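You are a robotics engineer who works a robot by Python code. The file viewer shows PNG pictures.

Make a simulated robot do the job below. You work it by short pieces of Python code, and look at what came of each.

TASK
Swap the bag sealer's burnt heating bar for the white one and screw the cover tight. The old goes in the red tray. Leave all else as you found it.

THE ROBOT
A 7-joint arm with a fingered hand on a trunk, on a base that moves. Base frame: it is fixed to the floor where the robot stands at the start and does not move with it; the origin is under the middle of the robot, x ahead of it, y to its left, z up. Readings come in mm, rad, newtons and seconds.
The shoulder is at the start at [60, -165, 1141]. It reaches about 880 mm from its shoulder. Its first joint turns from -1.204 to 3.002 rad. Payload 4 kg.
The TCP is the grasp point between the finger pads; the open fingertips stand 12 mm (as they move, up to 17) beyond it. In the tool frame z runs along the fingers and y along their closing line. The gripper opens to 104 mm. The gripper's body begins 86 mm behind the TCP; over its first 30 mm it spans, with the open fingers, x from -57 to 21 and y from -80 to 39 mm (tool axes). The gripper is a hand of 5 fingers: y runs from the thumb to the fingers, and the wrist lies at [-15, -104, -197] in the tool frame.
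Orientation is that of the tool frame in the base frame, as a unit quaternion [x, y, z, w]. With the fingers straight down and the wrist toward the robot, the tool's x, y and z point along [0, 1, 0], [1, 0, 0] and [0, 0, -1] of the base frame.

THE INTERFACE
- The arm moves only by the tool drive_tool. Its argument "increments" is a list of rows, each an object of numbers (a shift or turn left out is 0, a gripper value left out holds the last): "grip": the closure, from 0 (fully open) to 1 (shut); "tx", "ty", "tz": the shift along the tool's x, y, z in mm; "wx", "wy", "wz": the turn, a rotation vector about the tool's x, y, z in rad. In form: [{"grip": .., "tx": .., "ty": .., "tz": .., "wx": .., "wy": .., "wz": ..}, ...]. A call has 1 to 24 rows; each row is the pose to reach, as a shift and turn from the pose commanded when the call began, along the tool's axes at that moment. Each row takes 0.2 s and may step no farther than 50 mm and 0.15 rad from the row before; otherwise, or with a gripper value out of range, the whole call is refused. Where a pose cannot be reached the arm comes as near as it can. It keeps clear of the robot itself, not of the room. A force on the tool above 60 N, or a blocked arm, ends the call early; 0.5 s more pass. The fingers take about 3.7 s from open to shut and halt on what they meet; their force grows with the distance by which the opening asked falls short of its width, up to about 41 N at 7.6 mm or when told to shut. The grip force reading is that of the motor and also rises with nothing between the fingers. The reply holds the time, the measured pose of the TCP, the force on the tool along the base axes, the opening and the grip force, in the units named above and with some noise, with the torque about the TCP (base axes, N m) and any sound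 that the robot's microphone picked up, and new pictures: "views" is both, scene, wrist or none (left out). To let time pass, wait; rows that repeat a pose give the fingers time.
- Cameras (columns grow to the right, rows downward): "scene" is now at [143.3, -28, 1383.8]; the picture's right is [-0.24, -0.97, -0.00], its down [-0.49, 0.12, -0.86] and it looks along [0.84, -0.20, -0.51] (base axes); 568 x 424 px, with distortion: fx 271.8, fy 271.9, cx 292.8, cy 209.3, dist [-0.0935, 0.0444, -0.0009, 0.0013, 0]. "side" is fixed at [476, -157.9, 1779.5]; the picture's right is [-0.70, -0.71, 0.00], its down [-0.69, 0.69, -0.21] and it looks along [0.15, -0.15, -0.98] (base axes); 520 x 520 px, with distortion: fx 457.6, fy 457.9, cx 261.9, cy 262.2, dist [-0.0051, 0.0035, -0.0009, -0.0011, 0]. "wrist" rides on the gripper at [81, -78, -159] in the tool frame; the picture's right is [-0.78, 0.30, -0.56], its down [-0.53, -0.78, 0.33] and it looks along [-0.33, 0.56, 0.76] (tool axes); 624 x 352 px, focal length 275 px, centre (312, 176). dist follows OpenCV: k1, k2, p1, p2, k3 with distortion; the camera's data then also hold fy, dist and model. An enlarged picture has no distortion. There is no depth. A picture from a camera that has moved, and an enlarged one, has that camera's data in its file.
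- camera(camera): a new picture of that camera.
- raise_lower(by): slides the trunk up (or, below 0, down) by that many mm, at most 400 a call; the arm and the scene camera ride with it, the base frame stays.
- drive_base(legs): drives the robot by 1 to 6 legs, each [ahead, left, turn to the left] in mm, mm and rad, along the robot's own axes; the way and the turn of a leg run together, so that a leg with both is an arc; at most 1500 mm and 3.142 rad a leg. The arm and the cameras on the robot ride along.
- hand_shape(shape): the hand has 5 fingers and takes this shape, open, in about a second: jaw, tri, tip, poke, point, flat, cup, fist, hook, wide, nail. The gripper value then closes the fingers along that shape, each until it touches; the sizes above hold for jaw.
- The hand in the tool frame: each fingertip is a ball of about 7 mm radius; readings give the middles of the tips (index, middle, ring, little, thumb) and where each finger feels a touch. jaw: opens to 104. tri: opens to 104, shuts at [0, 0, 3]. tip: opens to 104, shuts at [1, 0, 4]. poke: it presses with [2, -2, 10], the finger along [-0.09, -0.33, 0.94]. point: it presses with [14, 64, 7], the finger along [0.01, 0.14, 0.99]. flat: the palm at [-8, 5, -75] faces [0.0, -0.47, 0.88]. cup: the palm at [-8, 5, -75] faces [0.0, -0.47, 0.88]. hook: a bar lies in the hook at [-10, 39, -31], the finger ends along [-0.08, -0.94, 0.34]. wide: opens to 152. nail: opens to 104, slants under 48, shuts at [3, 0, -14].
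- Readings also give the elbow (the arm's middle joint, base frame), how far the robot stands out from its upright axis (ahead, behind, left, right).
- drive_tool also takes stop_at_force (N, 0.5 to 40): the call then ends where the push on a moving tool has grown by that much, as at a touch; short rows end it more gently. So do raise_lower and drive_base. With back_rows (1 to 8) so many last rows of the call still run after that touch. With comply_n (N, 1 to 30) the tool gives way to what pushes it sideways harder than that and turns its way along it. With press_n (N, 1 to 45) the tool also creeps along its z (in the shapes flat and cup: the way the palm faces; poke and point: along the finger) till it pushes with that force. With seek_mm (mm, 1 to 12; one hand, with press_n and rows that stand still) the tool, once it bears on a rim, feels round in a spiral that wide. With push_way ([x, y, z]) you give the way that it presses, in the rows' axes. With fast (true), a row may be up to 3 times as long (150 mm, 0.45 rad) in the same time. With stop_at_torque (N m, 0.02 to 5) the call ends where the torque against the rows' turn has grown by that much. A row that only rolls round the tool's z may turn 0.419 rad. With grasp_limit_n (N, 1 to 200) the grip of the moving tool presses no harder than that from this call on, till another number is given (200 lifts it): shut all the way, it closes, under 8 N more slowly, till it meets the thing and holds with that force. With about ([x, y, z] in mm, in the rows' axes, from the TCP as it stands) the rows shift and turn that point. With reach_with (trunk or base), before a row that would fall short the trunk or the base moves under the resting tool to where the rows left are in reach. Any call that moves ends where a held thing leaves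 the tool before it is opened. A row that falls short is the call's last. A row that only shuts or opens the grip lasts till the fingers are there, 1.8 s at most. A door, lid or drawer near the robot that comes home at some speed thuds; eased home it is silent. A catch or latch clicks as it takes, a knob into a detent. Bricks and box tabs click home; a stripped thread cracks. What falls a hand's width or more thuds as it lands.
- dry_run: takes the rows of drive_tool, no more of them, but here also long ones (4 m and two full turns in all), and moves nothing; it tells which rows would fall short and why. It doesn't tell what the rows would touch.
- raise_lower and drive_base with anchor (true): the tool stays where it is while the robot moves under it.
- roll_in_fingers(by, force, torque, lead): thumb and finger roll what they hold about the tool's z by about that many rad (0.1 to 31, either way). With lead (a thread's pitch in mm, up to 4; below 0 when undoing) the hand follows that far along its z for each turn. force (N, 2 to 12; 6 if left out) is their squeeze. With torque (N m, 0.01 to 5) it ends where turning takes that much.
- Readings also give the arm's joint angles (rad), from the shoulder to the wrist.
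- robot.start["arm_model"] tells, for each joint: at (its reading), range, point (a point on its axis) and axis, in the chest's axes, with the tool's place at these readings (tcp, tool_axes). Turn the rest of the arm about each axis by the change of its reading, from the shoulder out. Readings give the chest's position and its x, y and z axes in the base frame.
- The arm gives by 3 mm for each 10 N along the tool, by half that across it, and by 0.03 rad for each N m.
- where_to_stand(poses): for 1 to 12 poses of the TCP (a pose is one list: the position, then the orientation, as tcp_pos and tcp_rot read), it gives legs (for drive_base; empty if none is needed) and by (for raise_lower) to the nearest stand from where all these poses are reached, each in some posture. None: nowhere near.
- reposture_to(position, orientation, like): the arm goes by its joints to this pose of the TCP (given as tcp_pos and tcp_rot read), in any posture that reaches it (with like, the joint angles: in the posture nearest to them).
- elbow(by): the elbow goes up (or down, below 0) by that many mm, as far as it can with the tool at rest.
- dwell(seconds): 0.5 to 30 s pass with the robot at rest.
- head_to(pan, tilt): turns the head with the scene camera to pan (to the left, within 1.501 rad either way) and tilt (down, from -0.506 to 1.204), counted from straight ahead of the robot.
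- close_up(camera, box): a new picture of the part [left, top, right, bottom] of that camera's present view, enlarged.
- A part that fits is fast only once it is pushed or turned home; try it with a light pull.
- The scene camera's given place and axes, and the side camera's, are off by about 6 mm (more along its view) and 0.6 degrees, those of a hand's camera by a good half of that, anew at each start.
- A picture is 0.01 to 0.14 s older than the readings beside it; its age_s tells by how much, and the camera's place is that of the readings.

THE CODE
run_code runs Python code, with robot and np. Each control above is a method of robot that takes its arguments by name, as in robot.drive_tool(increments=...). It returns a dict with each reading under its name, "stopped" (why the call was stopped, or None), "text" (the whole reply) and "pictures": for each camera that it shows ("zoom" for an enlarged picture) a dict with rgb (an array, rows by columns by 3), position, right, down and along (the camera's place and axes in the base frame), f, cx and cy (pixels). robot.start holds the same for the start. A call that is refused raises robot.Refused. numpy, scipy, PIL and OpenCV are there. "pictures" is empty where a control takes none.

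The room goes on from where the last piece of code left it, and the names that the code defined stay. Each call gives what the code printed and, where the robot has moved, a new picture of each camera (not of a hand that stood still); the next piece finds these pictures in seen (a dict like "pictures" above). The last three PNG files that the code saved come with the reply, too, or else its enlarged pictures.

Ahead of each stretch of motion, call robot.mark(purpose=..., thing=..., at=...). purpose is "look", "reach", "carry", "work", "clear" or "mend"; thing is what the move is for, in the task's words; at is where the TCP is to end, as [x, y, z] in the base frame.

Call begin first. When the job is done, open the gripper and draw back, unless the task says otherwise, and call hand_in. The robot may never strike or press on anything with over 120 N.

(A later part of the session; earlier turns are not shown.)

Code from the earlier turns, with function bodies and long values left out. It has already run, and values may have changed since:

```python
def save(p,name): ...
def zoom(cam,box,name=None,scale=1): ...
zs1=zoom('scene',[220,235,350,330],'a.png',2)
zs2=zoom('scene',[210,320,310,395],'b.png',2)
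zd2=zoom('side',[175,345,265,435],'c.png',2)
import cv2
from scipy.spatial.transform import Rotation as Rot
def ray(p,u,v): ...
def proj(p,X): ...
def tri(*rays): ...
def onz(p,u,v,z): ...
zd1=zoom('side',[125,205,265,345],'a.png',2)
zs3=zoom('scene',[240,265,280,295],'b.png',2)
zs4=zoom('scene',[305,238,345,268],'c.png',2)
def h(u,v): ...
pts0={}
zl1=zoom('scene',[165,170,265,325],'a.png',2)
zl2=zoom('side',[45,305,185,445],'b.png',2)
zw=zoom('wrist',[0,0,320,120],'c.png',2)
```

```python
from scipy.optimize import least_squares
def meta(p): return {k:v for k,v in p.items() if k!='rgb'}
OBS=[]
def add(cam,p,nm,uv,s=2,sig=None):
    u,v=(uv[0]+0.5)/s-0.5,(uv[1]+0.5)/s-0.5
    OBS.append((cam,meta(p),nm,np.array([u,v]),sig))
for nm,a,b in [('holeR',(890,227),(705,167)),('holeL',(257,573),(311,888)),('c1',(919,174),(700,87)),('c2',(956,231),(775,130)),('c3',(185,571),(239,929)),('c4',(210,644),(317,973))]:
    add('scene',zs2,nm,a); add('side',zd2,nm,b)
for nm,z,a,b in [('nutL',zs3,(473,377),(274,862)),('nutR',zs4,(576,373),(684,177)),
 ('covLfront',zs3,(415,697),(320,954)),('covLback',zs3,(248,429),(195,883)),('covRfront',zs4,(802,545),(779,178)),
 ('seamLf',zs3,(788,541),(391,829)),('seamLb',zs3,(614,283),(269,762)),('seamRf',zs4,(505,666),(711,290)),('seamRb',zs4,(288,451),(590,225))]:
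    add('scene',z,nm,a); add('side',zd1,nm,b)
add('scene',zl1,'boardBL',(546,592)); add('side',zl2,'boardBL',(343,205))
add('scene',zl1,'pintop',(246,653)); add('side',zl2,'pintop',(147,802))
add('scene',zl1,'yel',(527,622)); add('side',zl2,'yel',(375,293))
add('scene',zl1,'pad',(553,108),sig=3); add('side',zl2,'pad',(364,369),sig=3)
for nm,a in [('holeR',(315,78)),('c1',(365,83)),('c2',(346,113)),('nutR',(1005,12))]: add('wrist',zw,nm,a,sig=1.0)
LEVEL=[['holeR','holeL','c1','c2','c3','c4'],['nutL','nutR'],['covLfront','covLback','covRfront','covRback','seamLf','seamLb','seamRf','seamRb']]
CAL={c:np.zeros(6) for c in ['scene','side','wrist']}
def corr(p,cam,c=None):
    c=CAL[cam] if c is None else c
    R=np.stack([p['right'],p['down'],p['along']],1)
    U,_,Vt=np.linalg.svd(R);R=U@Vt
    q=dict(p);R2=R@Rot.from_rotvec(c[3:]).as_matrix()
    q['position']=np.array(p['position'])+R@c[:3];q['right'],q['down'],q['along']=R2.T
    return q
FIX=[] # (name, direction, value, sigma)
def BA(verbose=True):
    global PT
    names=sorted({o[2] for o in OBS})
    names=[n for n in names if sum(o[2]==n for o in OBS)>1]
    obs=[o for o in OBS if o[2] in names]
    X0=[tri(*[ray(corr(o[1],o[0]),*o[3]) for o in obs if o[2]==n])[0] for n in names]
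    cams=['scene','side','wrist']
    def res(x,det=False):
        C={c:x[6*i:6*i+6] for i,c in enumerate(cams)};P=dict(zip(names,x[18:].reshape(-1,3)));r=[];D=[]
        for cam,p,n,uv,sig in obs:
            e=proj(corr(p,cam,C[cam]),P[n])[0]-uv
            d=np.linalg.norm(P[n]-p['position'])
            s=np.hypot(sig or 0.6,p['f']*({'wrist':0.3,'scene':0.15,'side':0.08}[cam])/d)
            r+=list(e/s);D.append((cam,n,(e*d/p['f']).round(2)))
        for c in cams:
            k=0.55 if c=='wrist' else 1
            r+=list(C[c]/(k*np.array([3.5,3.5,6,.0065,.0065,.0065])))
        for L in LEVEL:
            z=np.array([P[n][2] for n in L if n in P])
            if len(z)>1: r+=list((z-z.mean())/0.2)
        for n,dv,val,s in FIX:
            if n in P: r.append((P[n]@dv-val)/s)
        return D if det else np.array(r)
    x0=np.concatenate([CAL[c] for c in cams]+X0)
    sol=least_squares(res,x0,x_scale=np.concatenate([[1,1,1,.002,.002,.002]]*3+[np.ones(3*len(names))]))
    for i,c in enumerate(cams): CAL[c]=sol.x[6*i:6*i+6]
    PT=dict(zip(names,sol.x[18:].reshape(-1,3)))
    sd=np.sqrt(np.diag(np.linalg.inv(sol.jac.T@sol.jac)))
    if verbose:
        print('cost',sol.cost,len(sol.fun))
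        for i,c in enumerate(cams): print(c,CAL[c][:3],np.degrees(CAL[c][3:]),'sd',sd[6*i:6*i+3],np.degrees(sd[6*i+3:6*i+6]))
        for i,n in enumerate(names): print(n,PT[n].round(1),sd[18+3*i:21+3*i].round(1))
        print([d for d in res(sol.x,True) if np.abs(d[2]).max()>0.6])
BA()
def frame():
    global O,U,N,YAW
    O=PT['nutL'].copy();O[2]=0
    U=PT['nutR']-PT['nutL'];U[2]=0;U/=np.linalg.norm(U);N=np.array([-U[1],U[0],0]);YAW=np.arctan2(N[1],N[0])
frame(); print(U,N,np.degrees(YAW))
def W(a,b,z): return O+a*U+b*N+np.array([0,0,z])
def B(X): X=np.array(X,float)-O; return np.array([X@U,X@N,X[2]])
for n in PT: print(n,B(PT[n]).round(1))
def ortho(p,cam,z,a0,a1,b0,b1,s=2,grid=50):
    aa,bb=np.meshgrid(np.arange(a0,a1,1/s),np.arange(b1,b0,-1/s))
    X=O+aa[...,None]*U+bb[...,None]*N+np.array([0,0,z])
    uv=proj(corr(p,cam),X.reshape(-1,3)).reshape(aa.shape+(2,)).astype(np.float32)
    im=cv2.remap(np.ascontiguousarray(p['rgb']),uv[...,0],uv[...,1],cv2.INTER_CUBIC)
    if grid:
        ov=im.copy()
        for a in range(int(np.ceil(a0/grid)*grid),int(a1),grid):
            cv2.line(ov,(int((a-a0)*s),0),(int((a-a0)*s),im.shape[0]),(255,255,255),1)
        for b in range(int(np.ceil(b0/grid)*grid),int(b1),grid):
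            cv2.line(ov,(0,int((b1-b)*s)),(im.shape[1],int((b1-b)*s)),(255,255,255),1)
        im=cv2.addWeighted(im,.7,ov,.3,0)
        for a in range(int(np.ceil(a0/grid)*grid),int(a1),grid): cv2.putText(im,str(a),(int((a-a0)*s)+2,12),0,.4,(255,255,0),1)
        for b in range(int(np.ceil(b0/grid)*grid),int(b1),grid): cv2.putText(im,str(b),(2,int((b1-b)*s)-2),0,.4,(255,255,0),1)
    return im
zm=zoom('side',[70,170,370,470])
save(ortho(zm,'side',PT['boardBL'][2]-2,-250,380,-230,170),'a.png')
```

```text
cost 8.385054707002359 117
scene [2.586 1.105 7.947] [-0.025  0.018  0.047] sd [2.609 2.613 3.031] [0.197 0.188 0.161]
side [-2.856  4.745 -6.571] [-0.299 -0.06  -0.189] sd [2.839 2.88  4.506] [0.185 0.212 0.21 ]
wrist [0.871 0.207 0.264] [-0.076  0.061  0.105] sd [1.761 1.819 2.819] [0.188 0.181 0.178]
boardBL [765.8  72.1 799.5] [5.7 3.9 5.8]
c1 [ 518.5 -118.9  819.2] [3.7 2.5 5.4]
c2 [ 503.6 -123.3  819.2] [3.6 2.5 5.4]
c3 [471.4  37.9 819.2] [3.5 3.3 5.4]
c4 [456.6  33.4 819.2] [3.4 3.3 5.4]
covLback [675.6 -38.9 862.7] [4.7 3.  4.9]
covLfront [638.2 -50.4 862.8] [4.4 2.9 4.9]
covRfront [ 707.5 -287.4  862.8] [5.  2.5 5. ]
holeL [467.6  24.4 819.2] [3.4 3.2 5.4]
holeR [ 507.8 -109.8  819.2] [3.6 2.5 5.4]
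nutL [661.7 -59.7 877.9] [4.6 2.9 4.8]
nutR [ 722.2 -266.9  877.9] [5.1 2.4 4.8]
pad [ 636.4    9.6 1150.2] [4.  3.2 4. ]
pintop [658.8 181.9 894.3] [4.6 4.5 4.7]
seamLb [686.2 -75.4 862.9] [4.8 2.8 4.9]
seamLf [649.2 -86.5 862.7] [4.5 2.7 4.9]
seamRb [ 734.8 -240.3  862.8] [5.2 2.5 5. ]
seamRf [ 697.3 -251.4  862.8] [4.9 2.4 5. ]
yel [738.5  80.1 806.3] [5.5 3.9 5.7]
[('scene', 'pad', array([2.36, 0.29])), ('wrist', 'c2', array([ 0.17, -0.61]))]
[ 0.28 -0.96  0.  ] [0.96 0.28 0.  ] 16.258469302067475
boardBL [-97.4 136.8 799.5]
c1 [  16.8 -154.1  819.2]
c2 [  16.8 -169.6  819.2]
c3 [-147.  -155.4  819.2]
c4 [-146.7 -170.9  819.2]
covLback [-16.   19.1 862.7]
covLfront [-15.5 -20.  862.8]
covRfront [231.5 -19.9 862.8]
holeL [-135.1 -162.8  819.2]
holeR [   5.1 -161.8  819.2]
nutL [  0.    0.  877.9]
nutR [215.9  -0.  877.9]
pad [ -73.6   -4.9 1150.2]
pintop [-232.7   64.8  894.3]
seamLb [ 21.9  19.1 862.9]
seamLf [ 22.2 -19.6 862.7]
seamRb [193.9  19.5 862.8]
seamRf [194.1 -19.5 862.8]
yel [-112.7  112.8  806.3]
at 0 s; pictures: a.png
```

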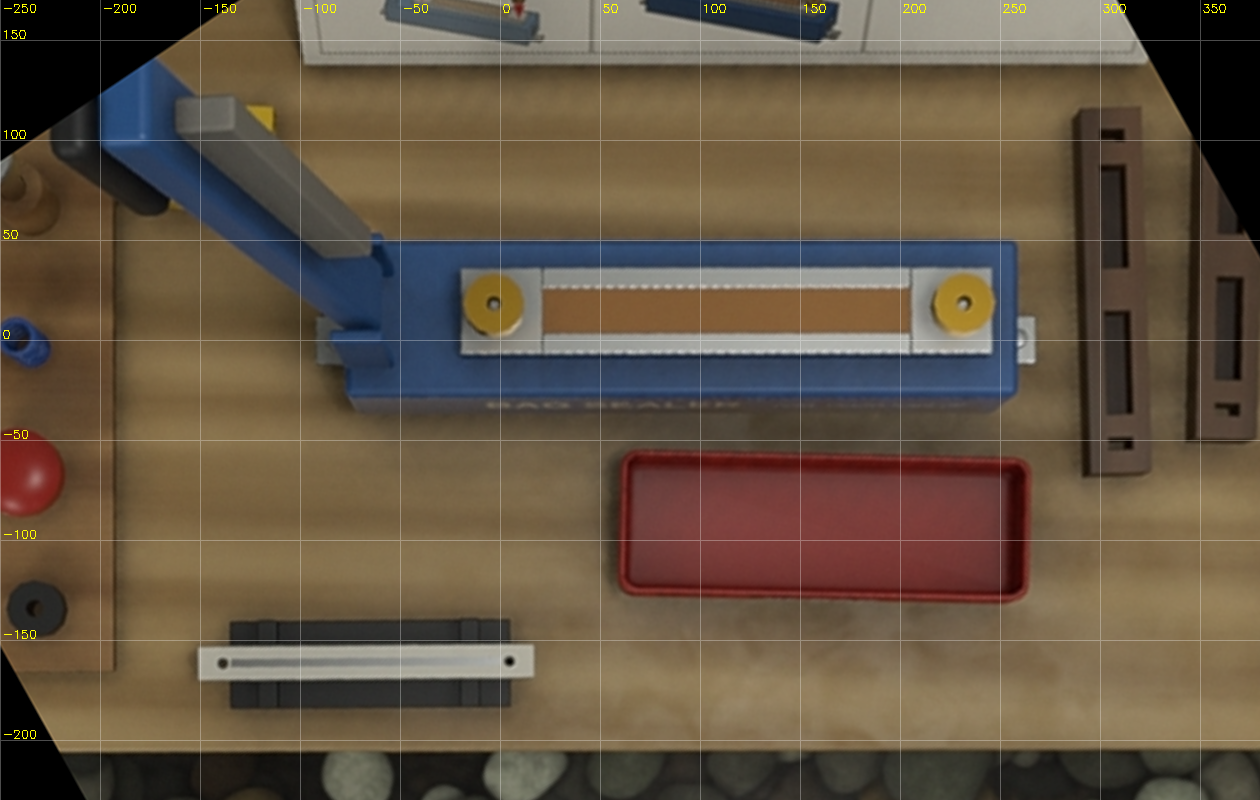

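```python
def Rz(yaw,tilt=0):
    R0=np.array([[0,1,0],[1,0,0],[0,0,-1]],float).T
    return Rot.from_euler('z',yaw)*Rot.from_matrix(R0)*Rot.from_rotvec([tilt,0,0])
RD=Rz(YAW)
CMD=[np.array(robot.start['tcp_pos'],float),Rot.from_quat(robot.start['tcp_rot'])]
def row(p,R,g=None,base=None):
    p0,R0=base or CMD
    t=R0.inv().apply(np.array(p)-p0);w=(R0.inv()*R).as_rotvec()
    d=dict(tx=t[0],ty=t[1],tz=t[2],wx=w[0],wy=w[1],wz=w[2]);d={k:float(v) for k,v in d.items()}
    if g is not None:d['grip']=float(g)
    return d
keys=[W(216,0,940),W(216,0,877),W(216,0,920),W(10,-90,920),W(10,-90,812),W(0,0,930),W(0,0,877),W(108,0,860),W(160,-180,810),W(160,-93,810),W(-65,-162,820)]
print(robot.dry_run(increments=[row(k,RD) for k in keys])['text'])
print(robot.where_to_stand(poses=[list(k)+list(RD.as_quat()) for k in keys])['text'])
r=robot.camera(camera='wrist');print(r.keys(),r['text'])
for i in range(4):
    print(meta(robot.camera(camera='wrist')['pictures']['wrist']))
zoom('side',[400,235,520,355],'a.png',2);zoom('scene',[478,235,568,310],'b.png',2);
```

```text
would fall short: row 2, 5, 6, 7, 8, 11 (row 2: joint 1, 2 at its end (1 is at the shoulder); short by 37.0 mm and 0.0 rad; another posture of the arm reaches the last pose; with reach_with the robot looks for a place from which the rows are in reach)
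fingertips at the last pose, as now bent (base frame): [[541.0, -20.0, 817.0], [547.0, -36.0, 816.0], [551.0, -52.0, 820.0], [554.0, -67.0, 839.0], [430.0, -58.0, 818.0]]
legs: [[75.0, 0.0, 0.0]]
by: 0.0
dict_keys(['stopped', 'text', 'taken', 'pictures']) taken
{'position': array([ 225.5, -343.1, 1212. ]), 'right': array([ 0.297, -0.777,  0.556]), 'down': array([-0.777, -0.534, -0.332]), 'along': array([ 0.555, -0.333, -0.762]), 'f': 275.2, 'cx': 312.0, 'cy': 176.0, 'age_s': 0.025}
{'position': array([ 225.5, -343.1, 1212. ]), 'right': array([ 0.297, -0.777,  0.556]), 'down': array([-0.777, -0.534, -0.332]), 'along': array([ 0.555, -0.333, -0.762]), 'f': 275.2, 'cx': 312.0, 'cy': 176.0, 'age_s': 0.025}
{'position': array([ 225.5, -343.1, 1212. ]), 'right': array([ 0.297, -0.777,  0.556]), 'down': array([-0.777, -0.534, -0.332]), 'along': array([ 0.555, -0.333, -0.762]), 'f': 275.2, 'cx': 312.0, 'cy': 176.0, 'age_s': 0.025}
{'position': array([ 225.5, -343.1, 1212. ]), 'right': array([ 0.297, -0.777,  0.556]), 'down': array([-0.777, -0.534, -0.332]), 'along': array([ 0.555, -0.333, -0.762]), 'f': 275.2, 'cx': 312.0, 'cy': 176.0, 'age_s': 0.025}
at 0 s; pictures: scene, wrist, side, a.png, b.png
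```

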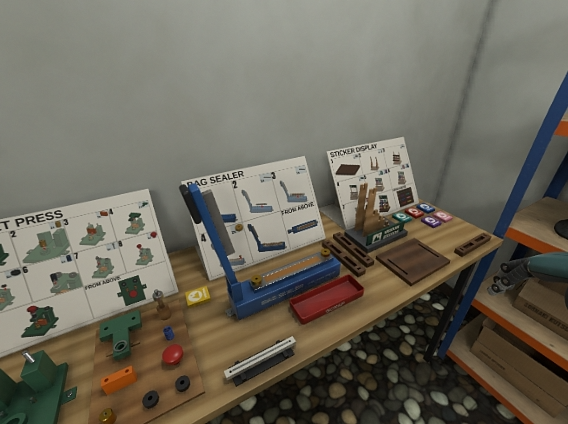

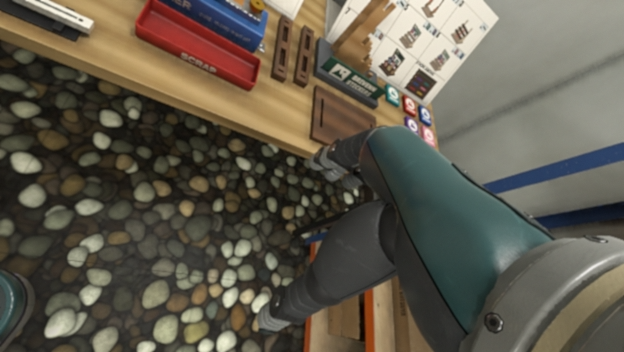

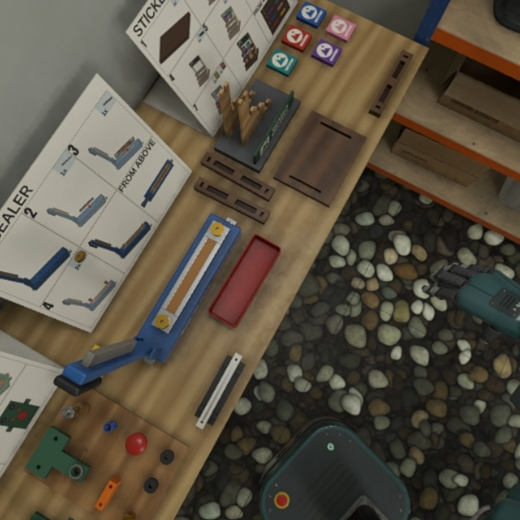

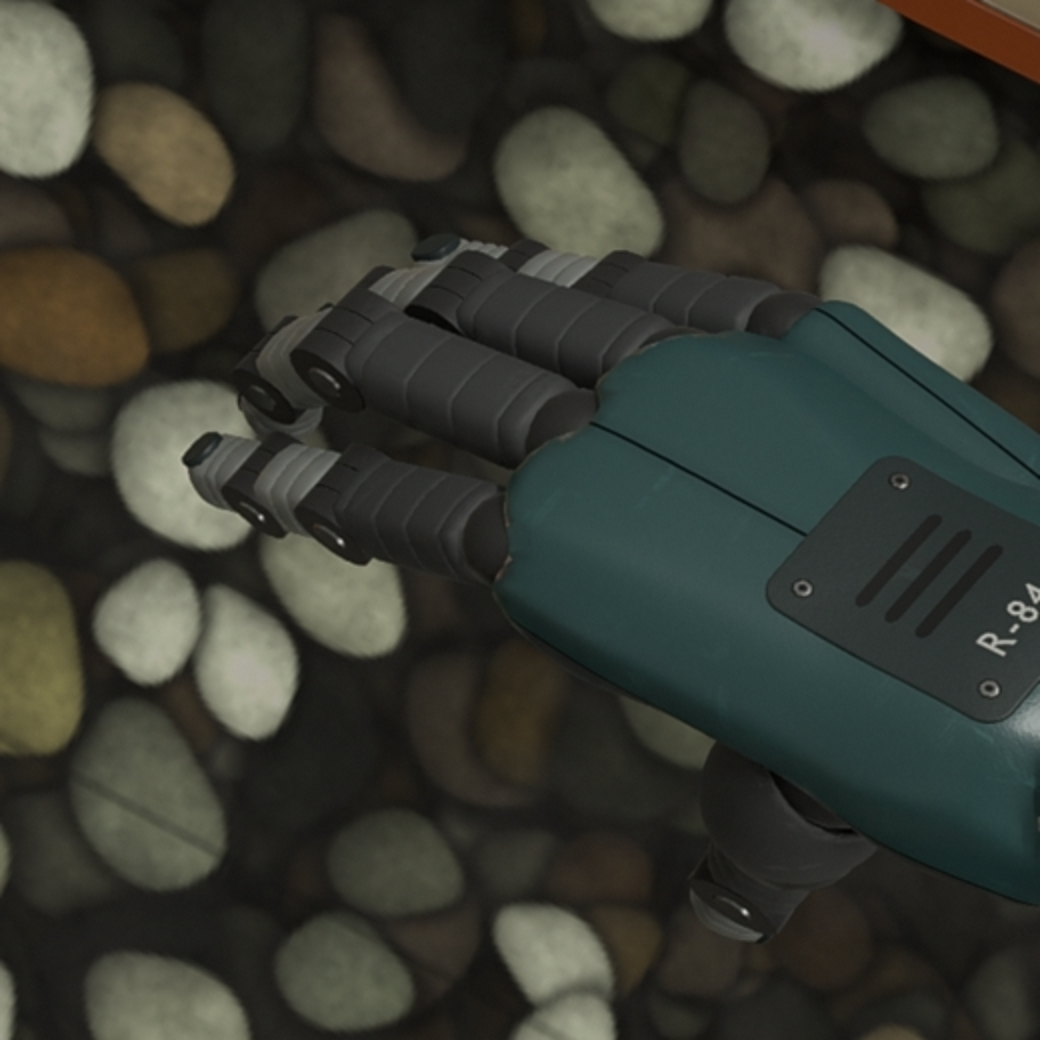

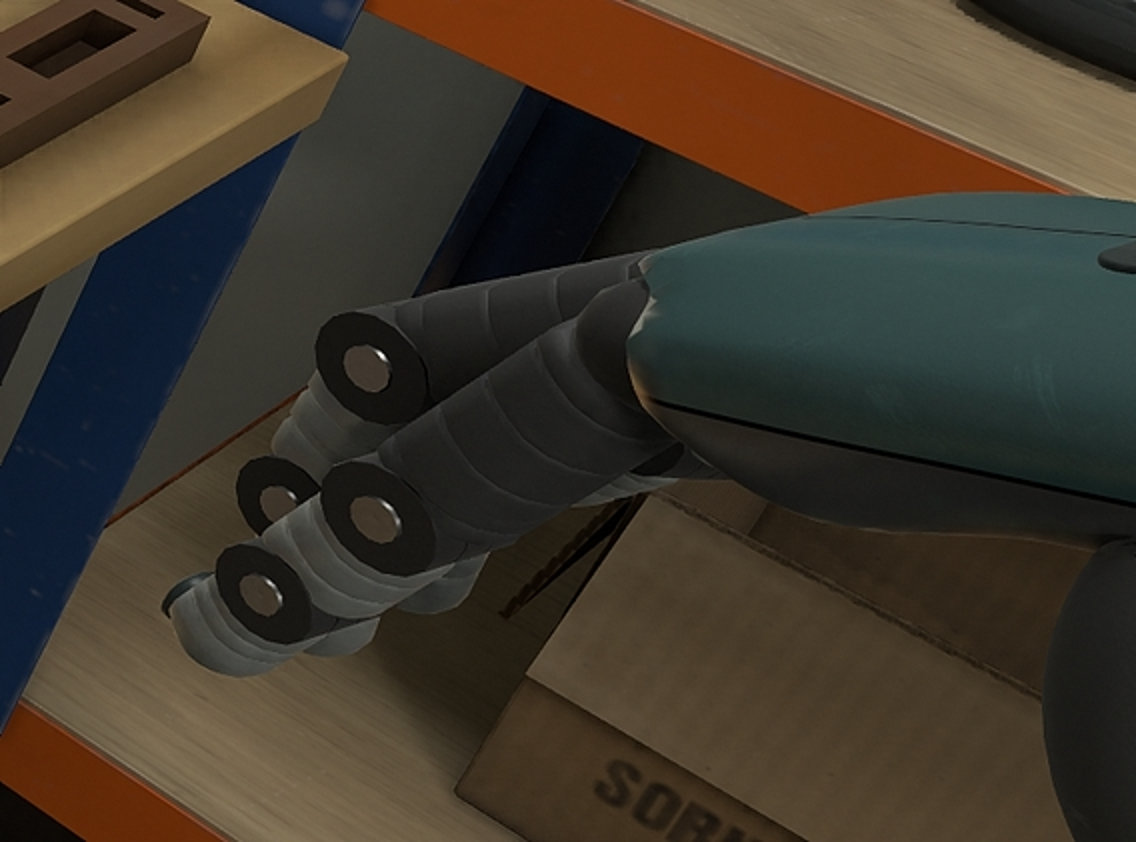

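```python
AM=robot.start['arm_model'];Q0=np.array(AM['at']);RNG=np.array(AM['range']);AP=np.array(AM['point']);AX=np.array(AM['axis']);AX/=np.linalg.norm(AX,axis=1)[:,None]
def FK(q,pts=False):
    R=np.eye(3);t=np.zeros(3);P=[];A=[]
    for i in range(7):
        P.append(R@AP[i]+t);A.append(R@AX[i])
        Ri=Rot.from_rotvec(AX[i]*(q[i]-Q0[i])).as_matrix()
        t=t+R@(AP[i]-Ri@AP[i]);R=R@Ri
    p=R@AM['tcp']+t;Rt=R@np.array(AM['tool_axes']).T
    return (p,Rt,np.array(P),np.array(A)) if pts else (p,Rt)
def IK(p,R,q,it=150):
    q=q.copy();mid=RNG.mean(1);hw=(RNG[:,1]-RNG[:,0])/2
    for k in range(it):
        p1,R1,P,A=FK(q,True)
        e=np.r_[(p-p1)/300,Rot.from_matrix(R@R1.T).as_rotvec()]
        J=np.vstack([np.cross(A,p1-P).T/300,A.T]);Ji=J.T@np.linalg.inv(J@J.T+1e-4*np.eye(6))
        g=-((q-mid)/hw)**5/hw
        dq=Ji@e+(np.eye(7)-Ji@J)@g*0.8
        q=np.clip(q+dq*min(1,0.2/np.abs(dq).max()),RNG[:,0],RNG[:,1])
    return q,np.linalg.norm(e[:3])*300,P[3]
def test(x,y,th,dz,ks=keys):
    C=np.array([x,y-3.5,1139.9+dz]);Rb=Rot.from_euler('z',th).as_matrix();q=Q0
    for k in ks:
        q,e,el=IK(Rb.T@(k-C),Rb.T@RD.as_matrix(),q)
        print(B(k).round(),q.round(2),round(e,1),'marg',np.minimum(q-RNG[:,0],RNG[:,1]-q).min().round(2),'elbow',B(Rb@el+C).round())
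test(0,0,0,0);print();test(75,0,0,0);print();test(75,60,YAW,0)
for k in keys: print(B(k).round(),robot.dry_run(increments=[row(k,RD)])['text'].split('\n')[0])
```

```text
[216.  -0. 940.] [-1.15  2.47  0.82  1.1   2.14 -0.62 -0.08] 41.3 marg 0.0 elbow [ 196. -417. 1241.]
[216.  -0. 877.] [-1.15  2.48  0.77  1.11  2.15 -0.49 -0.09] 101.5 marg 0.0 elbow [ 194. -415. 1240.]
[216.  -0. 920.] [-1.15  2.47  0.8   1.1   2.14 -0.58 -0.09] 59.6 marg 0.0 elbow [ 195. -417. 1240.]
[ 10. -90. 920.] [-1.05  2.48  0.8   1.87  1.2  -0.65  1.15] 0.0 marg 0.09 elbow [ 190. -425. 1267.]
[ 10. -90. 812.] [-1.15  2.55  0.72  1.81  0.81 -0.56  1.48] 65.8 marg 0.0 elbow [ 178. -397. 1245.]
[  0.   0. 930.] [-1.15  2.57  0.91  1.51  1.45 -0.65  0.88] 48.0 marg 0.0 elbow [ 173. -393. 1250.]
[  0.   0. 877.] [-1.15  2.57  0.85  1.51  1.32 -0.56  1.01] 86.3 marg 0.0 elbow [ 173. -393. 1248.]
[108.  -0. 860.] [-1.15  2.57  0.76  1.35  1.64 -0.43  0.56] 79.5 marg 0.0 elbow [ 174. -394. 1247.]
[ 160. -180.  810.] [-1.02  2.23  0.34  1.86  0.74 -0.27  1.3 ] 0.0 marg 0.13 elbow [ 239. -498. 1238.]
[160. -93. 810.] [-1.15  2.41  0.5   1.57  1.29 -0.22  0.86] 20.4 marg 0.0 elbow [ 211. -435. 1231.]
[ -65. -162.  820.] [-1.15  2.57  0.78  2.11  0.63 -0.83  1.76] 57.4 marg 0.0 elbow [ 174. -394. 1247.]

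[216.  -0. 940.] [-1.    2.32  0.64  1.49  1.91 -0.52  0.19] 0.0 marg 0.15 elbow [ 243. -401. 1258.]
[216.  -0. 877.] [-1.11  2.36  0.59  1.47  1.87 -0.37  0.23] 0.0 marg 0.04 elbow [ 240. -380. 1237.]
[216.  -0. 920.] [-1.03  2.33  0.62  1.48  1.9  -0.47  0.2 ] 0.0 marg 0.12 elbow [ 242. -395. 1252.]
[ 10. -90. 920.] [-0.96  2.4   0.75  2.15  1.01 -0.74  1.38] 0.0 marg 0.17 elbow [ 225. -386. 1279.]
[ 10. -90. 812.] [-1.15  2.49  0.66  2.07  0.58 -0.69  1.71] 31.2 marg 0.0 elbow [ 214. -342. 1240.]
[  0.   0. 930.] [-1.09  2.55  0.89  1.82  1.23 -0.72  1.16] 0.0 marg 0.02 elbow [ 196. -331. 1263.]
[  0.   0. 877.] [-1.15  2.57  0.84  1.81  1.06 -0.66  1.3 ] 20.5 marg 0.0 elbow [ 194. -321. 1248.]
[108.  -0. 860.] [-1.14  2.46  0.66  1.68  1.23 -0.43  1.  ] 0.0 marg 0.01 elbow [ 219. -349. 1241.]
[ 160. -180.  810.] [-0.86  2.05  0.2   2.11  0.51 -0.39  1.39] 0.0 marg 0.29 elbow [ 277. -489. 1232.]
[160. -93. 810.] [-1.06  2.28  0.4   1.86  0.72 -0.31  1.37] 0.0 marg 0.09 elbow [ 253. -407. 1237.]
[ -65. -162.  820.] [-1.15  2.56  0.75  2.35  0.5  -1.02  1.92] 54.6 marg 0.0 elbow [ 197. -323. 1246.]

[216.  -0. 940.] [-0.46  1.8   0.22  1.53  1.79 -0.69  0.01] 0.0 marg 0.69 elbow [ 214. -417. 1207.]
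[216.  -0. 877.] [-0.66  1.85  0.21  1.51  1.86 -0.48 -0.01] 0.0 marg 0.49 elbow [ 210. -395. 1207.]
[216.  -0. 920.] [-0.52  1.82  0.21  1.52  1.81 -0.62  0.01] 0.0 marg 0.63 elbow [ 213. -412. 1207.]
[ 10. -90. 920.] [-0.24  1.76  0.05  2.28  1.04 -0.88  1.01] 0.0 marg 0.23 elbow [ 218. -436. 1201.]
[ 10. -90. 812.] [-0.79  1.97  0.15  2.19  0.47 -0.62  1.59] 0.0 marg 0.32 elbow [ 197. -362. 1221.]
[  0.   0. 930.] [-0.68  2.11  0.39  2.    1.19 -0.65  1.08] 0.0 marg 0.46 elbow [ 173. -344. 1271.]
[  0.   0. 877.] [-0.81  2.15  0.36  1.98  0.96 -0.56  1.3 ] 0.0 marg 0.34 elbow [ 165. -319. 1260.]
[108.  -0. 860.] [-0.72  2.01  0.18  1.79  1.27 -0.38  0.79] 0.0 marg 0.43 elbow [ 191. -359. 1240.]
[ 160. -180.  810.] [ 0.41  1.93 -1.18  2.08  0.72 -0.2   1.  ] 0.0 marg 0.44 elbow [ 210. -505. 1237.]
[160. -93. 810.] [ 0.26  1.7  -0.8   1.88  1.15 -0.41  0.55] 0.0 marg 0.63 elbow [ 223. -466. 1176.]
[ -65. -162.  820.] [ 0.4   1.4  -0.91  2.5   0.45 -1.14  1.26] 0.0 marg 0.02 elbow [ 217. -432. 1080.]
[216.  -0. 940.] every row is in reach
[216.  -0. 877.] would fall short: row 1 (row 1: joint 1, 2 at its end (1 is at the shoulder); short by 18.0 mm and 0.017 rad; another posture of the arm reaches the last pose; with reach_with the robot looks for a place from which the rows are in reach)
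[216.  -0. 920.] every row is in reach
[ 10. -90. 920.] every row is in reach
[ 10. -90. 812.] every row is in reach
[  0.   0. 930.] would fall short: row 1 (row 1: joint 1, 2 at its end (1 is at the shoulder); short by 32.0 mm and 0.017 rad; another posture of the arm reaches the last pose; with reach_with the robot looks for a place from which the rows are in reach)
[  0.   0. 877.] would fall short: row 1 (row 1: joint 1, 2 at its end (1 is at the shoulder); short by 54.0 mm and 0.017 rad; another posture of the arm reaches the last pose; with reach_with the robot looks for a place from which the rows are in reach)
[108.  -0. 860.] would fall short: row 1 (row 1: joint 1, 2 at its end (1 is at the shoulder); short by 28.0 mm and 0.017 rad; another posture of the arm reaches the last pose; with reach_with the robot looks for a place from which the rows are in reach)
[ 160. -180.  810.] every row is in reach
[160. -93. 810.] every row is in reach
[ -65. -162.  820.] would fall short: row 1 (row 1: joint 1, 2 at its end (1 is at the shoulder); short by 28.0 mm and 0.017 rad; another posture of the arm reaches the last pose; with reach_with the robot looks for a place from which the rows are in reach)
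at 0 s; pictures: scene, wrist, side
```

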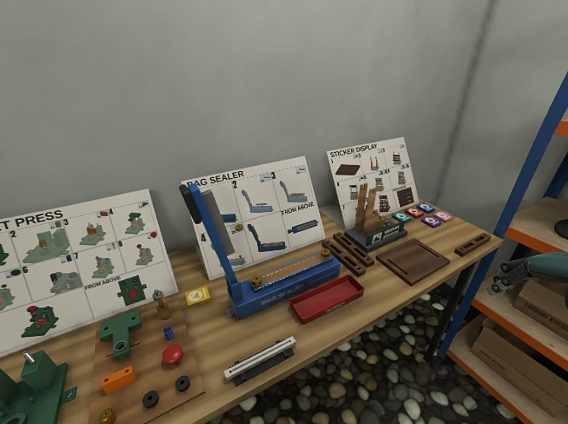

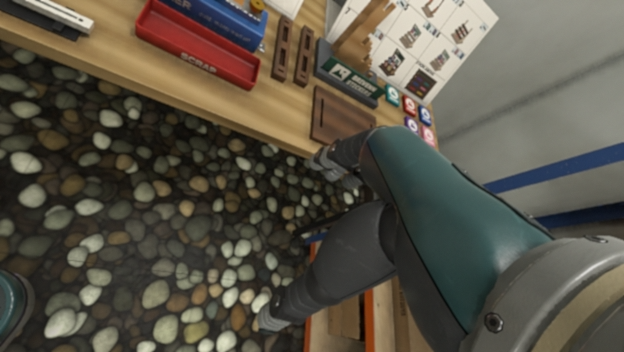

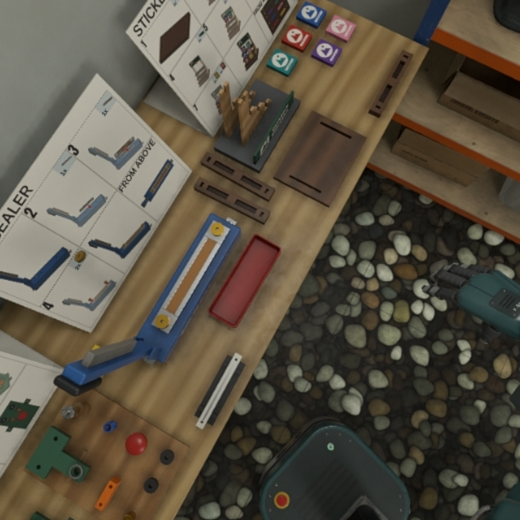

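```python
def IKe(p,R,ez,q):
    def f(q):
        p1,R1,P,A=FK(q,True)
        return np.r_[(p-p1)/300,Rot.from_matrix(R@R1.T).as_rotvec(),(P[3][2]-ez)/3000]
    s=least_squares(f,q);return s.x,np.linalg.norm(s.fun[:3])*300,FK(s.x,True)[2][3]
def test2(x,y,th,dz,ez,ks=keys):
    C=np.array([x,y-3.5,1139.9+dz]);Rb=Rot.from_euler('z',th).as_matrix();q=np.array([0.8,0.8,0.5,1.5,1,-1,0.])
    for k in ks:
        q,e,el=IKe(Rb.T@(k-C),Rb.T@RD.as_matrix(),ez,q)
        print(B(k).round(),q.round(2),round(e,1),'marg',np.minimum(q-RNG[:,0],RNG[:,1]-q).min().round(2),'elbow',B(Rb@el+C).round())
for ez in (-120,-40): test2(0,0,0,0,ez);print()
test2(20,80,YAW,0,-100)
print(B([0,0,0]),B([60,-165,0]))
```

```text
[216.  -0. 940.] [ 1.09  0.55 -0.49  1.09  0.86 -1.35 -0.15] 0.0 marg 0.65 elbow [ 170. -396. 1020.]
[216.  -0. 877.] [ 1.07  0.64 -0.75  1.06  1.03 -1.13 -0.09] 0.0 marg 0.87 elbow [ 187. -417. 1020.]
[216.  -0. 920.] [ 1.08  0.59 -0.58  1.09  0.93 -1.28 -0.12] 0.0 marg 0.73 elbow [ 178. -405. 1020.]
[ 10. -90. 920.] [ 1.05  0.73 -0.96  1.87  0.87 -1.39  0.66] 0.0 marg 0.62 elbow [ 204. -442. 1020.]
[ 10. -90. 812.] [ 1.05  0.78 -1.28  1.79  0.76 -1.07  0.8 ] 0.0 marg 0.72 elbow [ 211. -455. 1020.]
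[  0.   0. 930.] [ 1.13  0.48 -0.92  1.5   0.81 -1.37  0.49] 0.0 marg 0.64 elbow [ 149. -375. 1020.]
[  0.   0. 877.] [ 1.13  0.53 -1.08  1.48  0.83 -1.21  0.56] 0.0 marg 0.8 elbow [ 160. -385. 1020.]
[108.  -0. 860.] [ 1.09  0.64 -1.    1.33  0.96 -1.09  0.29] 0.0 marg 0.92 elbow [ 186. -416. 1020.]
[ 160. -180.  810.] [ 0.6   1.13 -0.77  1.86  0.98 -0.94  0.37] 0.0 marg 0.65 elbow [ 250. -596. 1020.]
[160. -93. 810.] [ 0.92  0.94 -1.04  1.57  1.02 -0.93  0.31] 0.0 marg 0.94 elbow [ 235. -512. 1020.]
[ -65. -162.  820.] [ 1.06  0.78 -1.39  2.1   0.61 -1.26  1.09] 0.0 marg 0.41 elbow [ 210. -453. 1020.]

[216.  -0. 940.] [ 1.38  0.76 -1.22  1.09  1.34 -1.06  0.01] 0.0 marg 0.95 elbow [ 215. -422. 1100.]
[216.  -0. 877.] [ 1.4   0.76 -1.47  1.06  1.47 -0.85  0.02] 0.0 marg 1.03 elbow [ 215. -424. 1100.]
[216.  -0. 920.] [ 1.39  0.76 -1.3   1.08  1.38 -0.99  0.02] 0.0 marg 1.02 elbow [ 216. -424. 1100.]
[ 10. -90. 920.] [ 1.39  0.83 -1.41  1.87  1.   -1.17  0.83] 0.0 marg 0.64 elbow [ 227. -443. 1100.]
[ 10. -90. 812.] [ 1.42  0.79 -1.77  1.79  0.83 -0.88  1.03] 0.0 marg 0.72 elbow [ 220. -432. 1100.]
[  0.   0. 930.] [ 1.42  0.59 -1.38  1.5   1.05 -1.14  0.67] 0.0 marg 0.87 elbow [ 180. -378. 1100.]
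[  0.   0. 877.] [ 1.43  0.6  -1.55  1.48  1.04 -0.99  0.75] 0.0 marg 1.0 elbow [ 180. -378. 1100.]
[108.  -0. 860.] [ 1.42  0.72 -1.57  1.33  1.22 -0.84  0.45] 0.0 marg 1.0 elbow [ 207. -411. 1100.]
[ 160. -180.  810.] [ 1.25  1.24 -1.59  1.86  1.03 -0.71  0.57] 0.0 marg 0.65 elbow [ 268. -577. 1100.]
[160. -93. 810.] [ 1.37  1.   -1.69  1.57  1.17 -0.68  0.49] 0.0 marg 0.87 elbow [ 250. -495. 1100.]
[ -65. -162.  820.] [ 1.43  0.77 -1.82  2.1   0.65 -1.09  1.33] 0.0 marg 0.41 elbow [ 216. -425. 1100.]

[216.  -0. 940.] [-2.4   2.03  2.87  1.23  1.18 -1.28 -0.2 ] 0.0 marg -1.25 elbow [ 153. -400. 1040.]
[216.  -0. 877.] [-2.47  1.98  2.71  1.2   1.29 -1.07 -0.19] 0.0 marg -1.32 elbow [ 159. -415. 1040.]
[216.  -0. 920.] [-2.43  2.01  2.82  1.22  1.22 -1.21 -0.19] 0.0 marg -1.28 elbow [ 156. -406. 1040.]
[ 10. -90. 920.] [-2.86  1.9   2.98  2.08  1.02 -1.27  0.56] 0.0 marg -1.71 elbow [ 172. -469. 1040.]
[ 10. -90. 812.] [-2.92  1.87  2.69  2.    0.83 -0.96  0.68] 0.0 marg -1.77 elbow [ 173. -477. 1040.]
[  0.   0. 930.] [-2.31  2.05  2.5   1.78  1.   -1.29  0.5 ] 0.0 marg -1.16 elbow [ 146. -384. 1040.]
[  0.   0. 877.] [-2.34  2.02  2.36  1.76  0.96 -1.13  0.55] 0.0 marg -1.19 elbow [ 150. -393. 1040.]
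[108.  -0. 860.] [-2.5   1.96  2.55  1.53  1.14 -1.01  0.21] 0.0 marg -1.35 elbow [ 161. -422. 1040.]
[ 160. -180.  810.] [-3.95  2.    3.81  1.88  1.22 -0.84  0.03] 0.0 marg -2.8 elbow [ 164. -603. 1040.]
[160. -93. 810.] [-3.32  1.87  3.21  1.66  1.22 -0.84  0.08] 0.0 marg -2.16 elbow [ 176. -516. 1040.]
[ -65. -162.  820.] [-3.08  1.86  2.74  2.33  0.61 -1.12  0.97] 0.0 marg -1.93 elbow [ 175. -494. 1040.]
[-242.541 -618.578    0.   ] [ -67.342 -607.173    0.   ]
at 0 s; pictures: none, as the robot has not moved
```

```python
C0=np.array([0.1,-3.5,1139.9]);Rc=np.array(robot.start['chest axes']).T
tgt=W(216,-20,975)
qt,e,el=IKe(Rc.T@(tgt-C0),Rc.T@RD.as_matrix(),-90,np.array([1.1,.6,-.6,1.1,.9,-1.3,-.1]));print(qt,e)
for s in np.linspace(0,1,11):
    p,R,P,A=FK(Q0+(qt-Q0)*s,True);print(B(Rc@p+C0).round(),(Rc@R)[:,2].round(2),B(Rc@P[3]+C0).round())
```

```text
[ 1.17   0.681 -0.667  1.189  1.026 -1.357 -0.046] 2.5834458381205133e-11
[ 245. -446. 1055.] [-0. -0. -1.] [ 210. -734.  990.]
[ 258. -411. 1039.] [ 0.02  0.11 -0.99] [ 211. -709.  973.]
[ 266. -371. 1022.] [ 0.03  0.2  -0.98] [ 211. -680.  959.]
[ 269. -326. 1005.] [ 0.03  0.27 -0.96] [ 212. -648.  951.]
[ 265. -278.  989.] [ 0.02  0.32 -0.95] [ 212. -614.  947.]
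[ 257. -228.  977.] [ 0.01  0.34 -0.94] [ 212. -578.  950.]
[ 245. -179.  968.] [-0.01  0.33 -0.94] [ 212. -542.  958.]
[ 231. -133.  962.] [-0.03  0.29 -0.96] [ 211. -507.  972.]
[220. -90. 961.] [-0.03  0.22 -0.97] [ 208. -474.  992.]
[214. -53. 965.] [-0.02  0.12 -0.99] [ 205. -444. 1018.]
[216. -20. 975.] [-0. -0. -1.] [ 200. -418. 1048.]
at 0 s; pictures: none, as the robot has not moved
```

```python
robot.mark(purpose='reach',thing='right thumb nut of the cover',at=[float(v) for v in W(216,0,877)])
r=robot.hand_shape(shape='tip');print(r['text'])
r=robot.reposture_to(position=[float(v) for v in tgt],orientation=[float(v) for v in RD.as_quat()],like=[float(v) for v in qt]);print(r['text'])
CMD=[tgt.copy(),RD];LAST=r
print(B(r['tcp_pos']),(RD.inv()*Rot.from_quat(r['tcp_rot'])).as_rotvec())
def cur(cam): return robot.camera(camera=cam)['pictures'][cam]
def zat(cam,X,half,name=None,scale=2):
    p=cur(cam);u,v=proj(corr(p,cam),X)[0];H,Wd=p['rgb'].shape[:2];hy=half*H/Wd
    u=np.clip(u,half,Wd-half);v=np.clip(v,hy,H-hy)
    return zoom(cam,[u-half,v-hy,u+half,v+hy],name,scale)
w1a=zat('wrist',PT['nutR'],70,'a.png')
```

```text
time: 0.9
tcp_pos: [303.6, -425.0, 1054.1]
tcp_rot: [0.707, 0.707, 0.0, -0.001]
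wrist_force: [-0.5, -0.7, 0.5]
wrist_torque: [0.0, 0.04, -0.04]
grip_width: 103.1
grip_force: 0.1
shape: tip
fingertips: [[1.6, 57.4, 3.0], [-9.3, -3.5, -41.9], [-25.2, -8.1, -49.4], [-37.5, -7.7, -55.4], [-0.2, -59.3, 2.3]]
joint angles: [-0.325, 1.042, 1.229, 2.241, 1.452, -1.897, 0.171]
elbow: [15.5, -466.9, 989.8]
trunk travel left (down, up): [-636.0, 274.0]
robot x, y, heading: [1.8, -1.1, -0.002]
stands out: [370.0, 240.0, 240.0, 538.0]
chest position: [0.0, -3.5, 1139.9]
chest axes: [[1.0, 0.0, -0.0005], [0.0, 1.0, 0.0039], [0.0005, -0.0039, 1.0]]
head pan, tilt: [-0.239, 0.529]
time: 4.7
tcp_pos: [703.4, -273.5, 974.5]
tcp_rot: [0.601, 0.799, 0.001, -0.001]
wrist_force: [-0.9, -0.9, 0.1]
wrist_torque: [-0.03, 0.0, -0.01]
grip_width: 104.1
grip_force: 0.0
shape: tip
fingertips: [[0.8, 58.3, 1.8], [-9.2, -4.1, -46.8], [-24.2, -7.5, -54.8], [-35.8, -8.4, -62.1], [-0.4, -60.1, 1.4]]
joint angles: [1.164, 0.688, -0.667, 1.211, 1.028, -1.36, -0.033]
elbow: [315.7, -370.9, 1046.0]
trunk travel left (down, up): [-636.0, 274.0]
robot x, y, heading: [1.8, -1.1, -0.002]
stands out: [770.0, 240.0, 240.0, 453.0]
chest position: [3.5, -3.9, 1140.9]
chest axes: [[1.0, 0.0, -0.0031], [0.0, 1.0, 0.0032], [0.0031, -0.0032, 1.0]]
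head pan, tilt: [-0.239, 0.529]
[216.953 -19.88  974.5  ] [-0.     0.003  0.003]
at 5 s; pictures: scene, wrist, side, a.png
```

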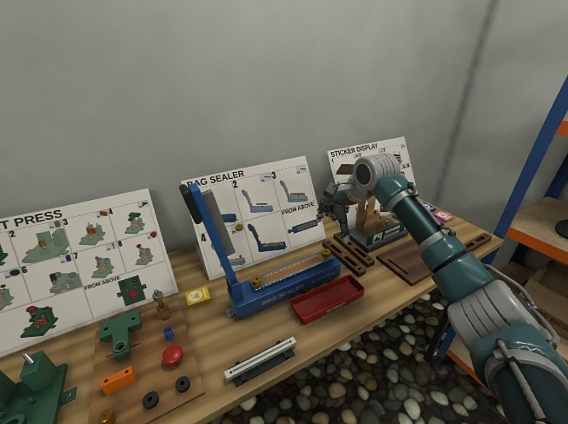

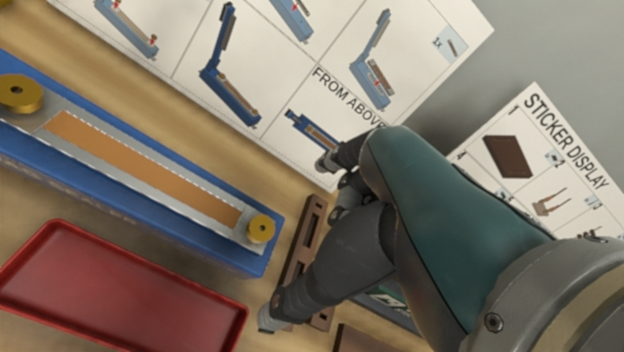

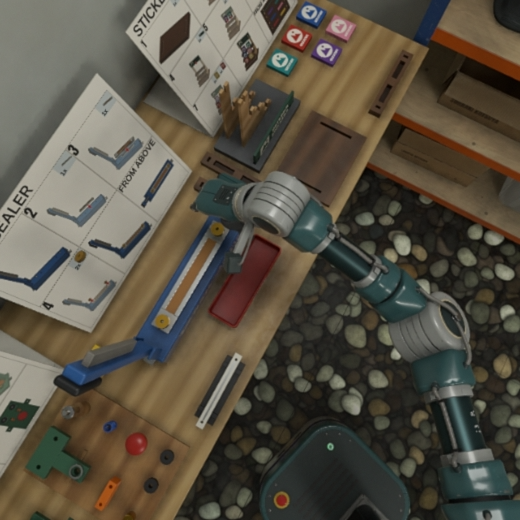

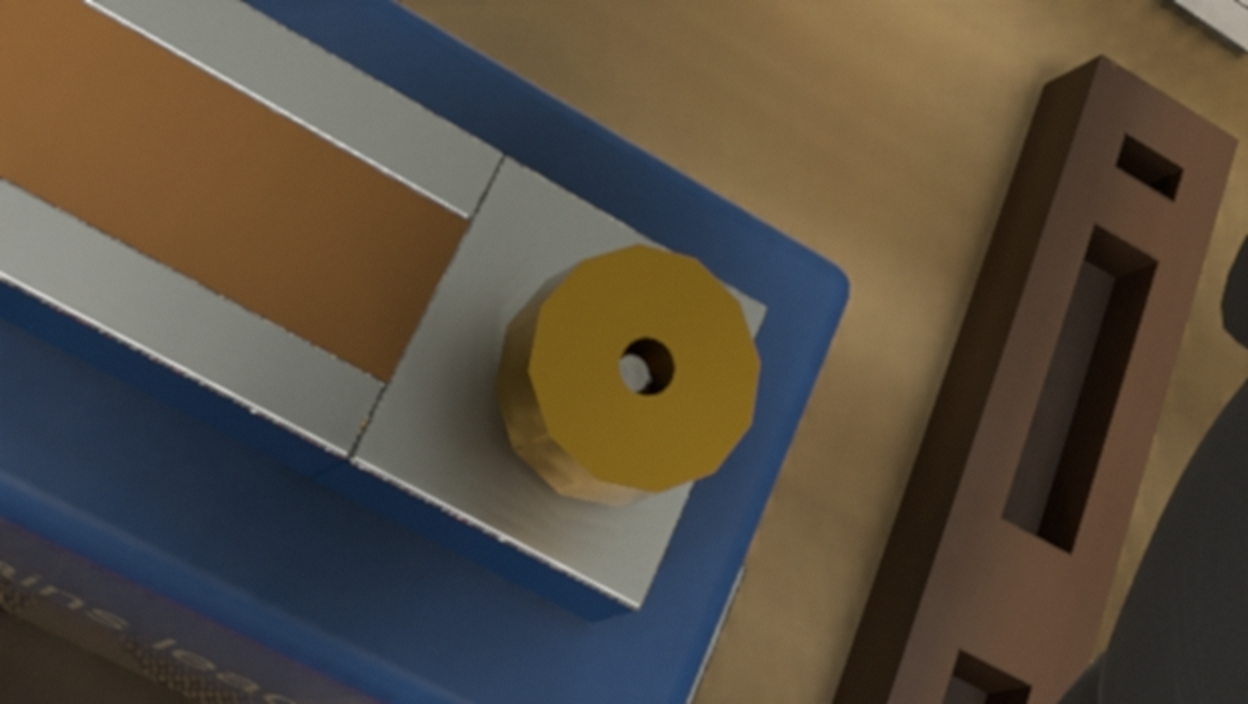

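```python
w1b=zoom('wrist',[0,65,140,144],'a.png',2)
zd3=zoom('side',[170,160,260,250],'b.png',2)
zs5=zoom('scene',[305,195,365,240],'c.png',2)
for n in ['nutR','seamRb','seamRf','covRfront']: print(n,(proj(corr(w1a,'wrist'),PT[n])[0]+.5)*2-.5)
print(meta(w1a),meta(w1b))
```

```text
nutR [624.412 352.613]
seamRb [480.621 143.68 ]
seamRf [326.769 442.918]
covRfront [615.097 596.688]
{'position': array([ 606.3, -219.7, 1131.8]), 'right': array([ 0.503, -0.664,  0.553]), 'down': array([-0.595, -0.73 , -0.335]), 'along': array([ 0.626, -0.161, -0.763]), 'f': 1226.3, 'cx': 544.1, 'cy': -48.6, 'age_s': 0.033} {'position': array([ 606.3, -219.7, 1131.8]), 'right': array([ 0.503, -0.664,  0.553]), 'down': array([-0.595, -0.73 , -0.335]), 'along': array([ 0.626, -0.161, -0.763]), 'f': 1226.3, 'cx': 1390.2, 'cy': 494.6, 'age_s': 0.033}
at 5 s; pictures: a.png, b.png, c.png
```

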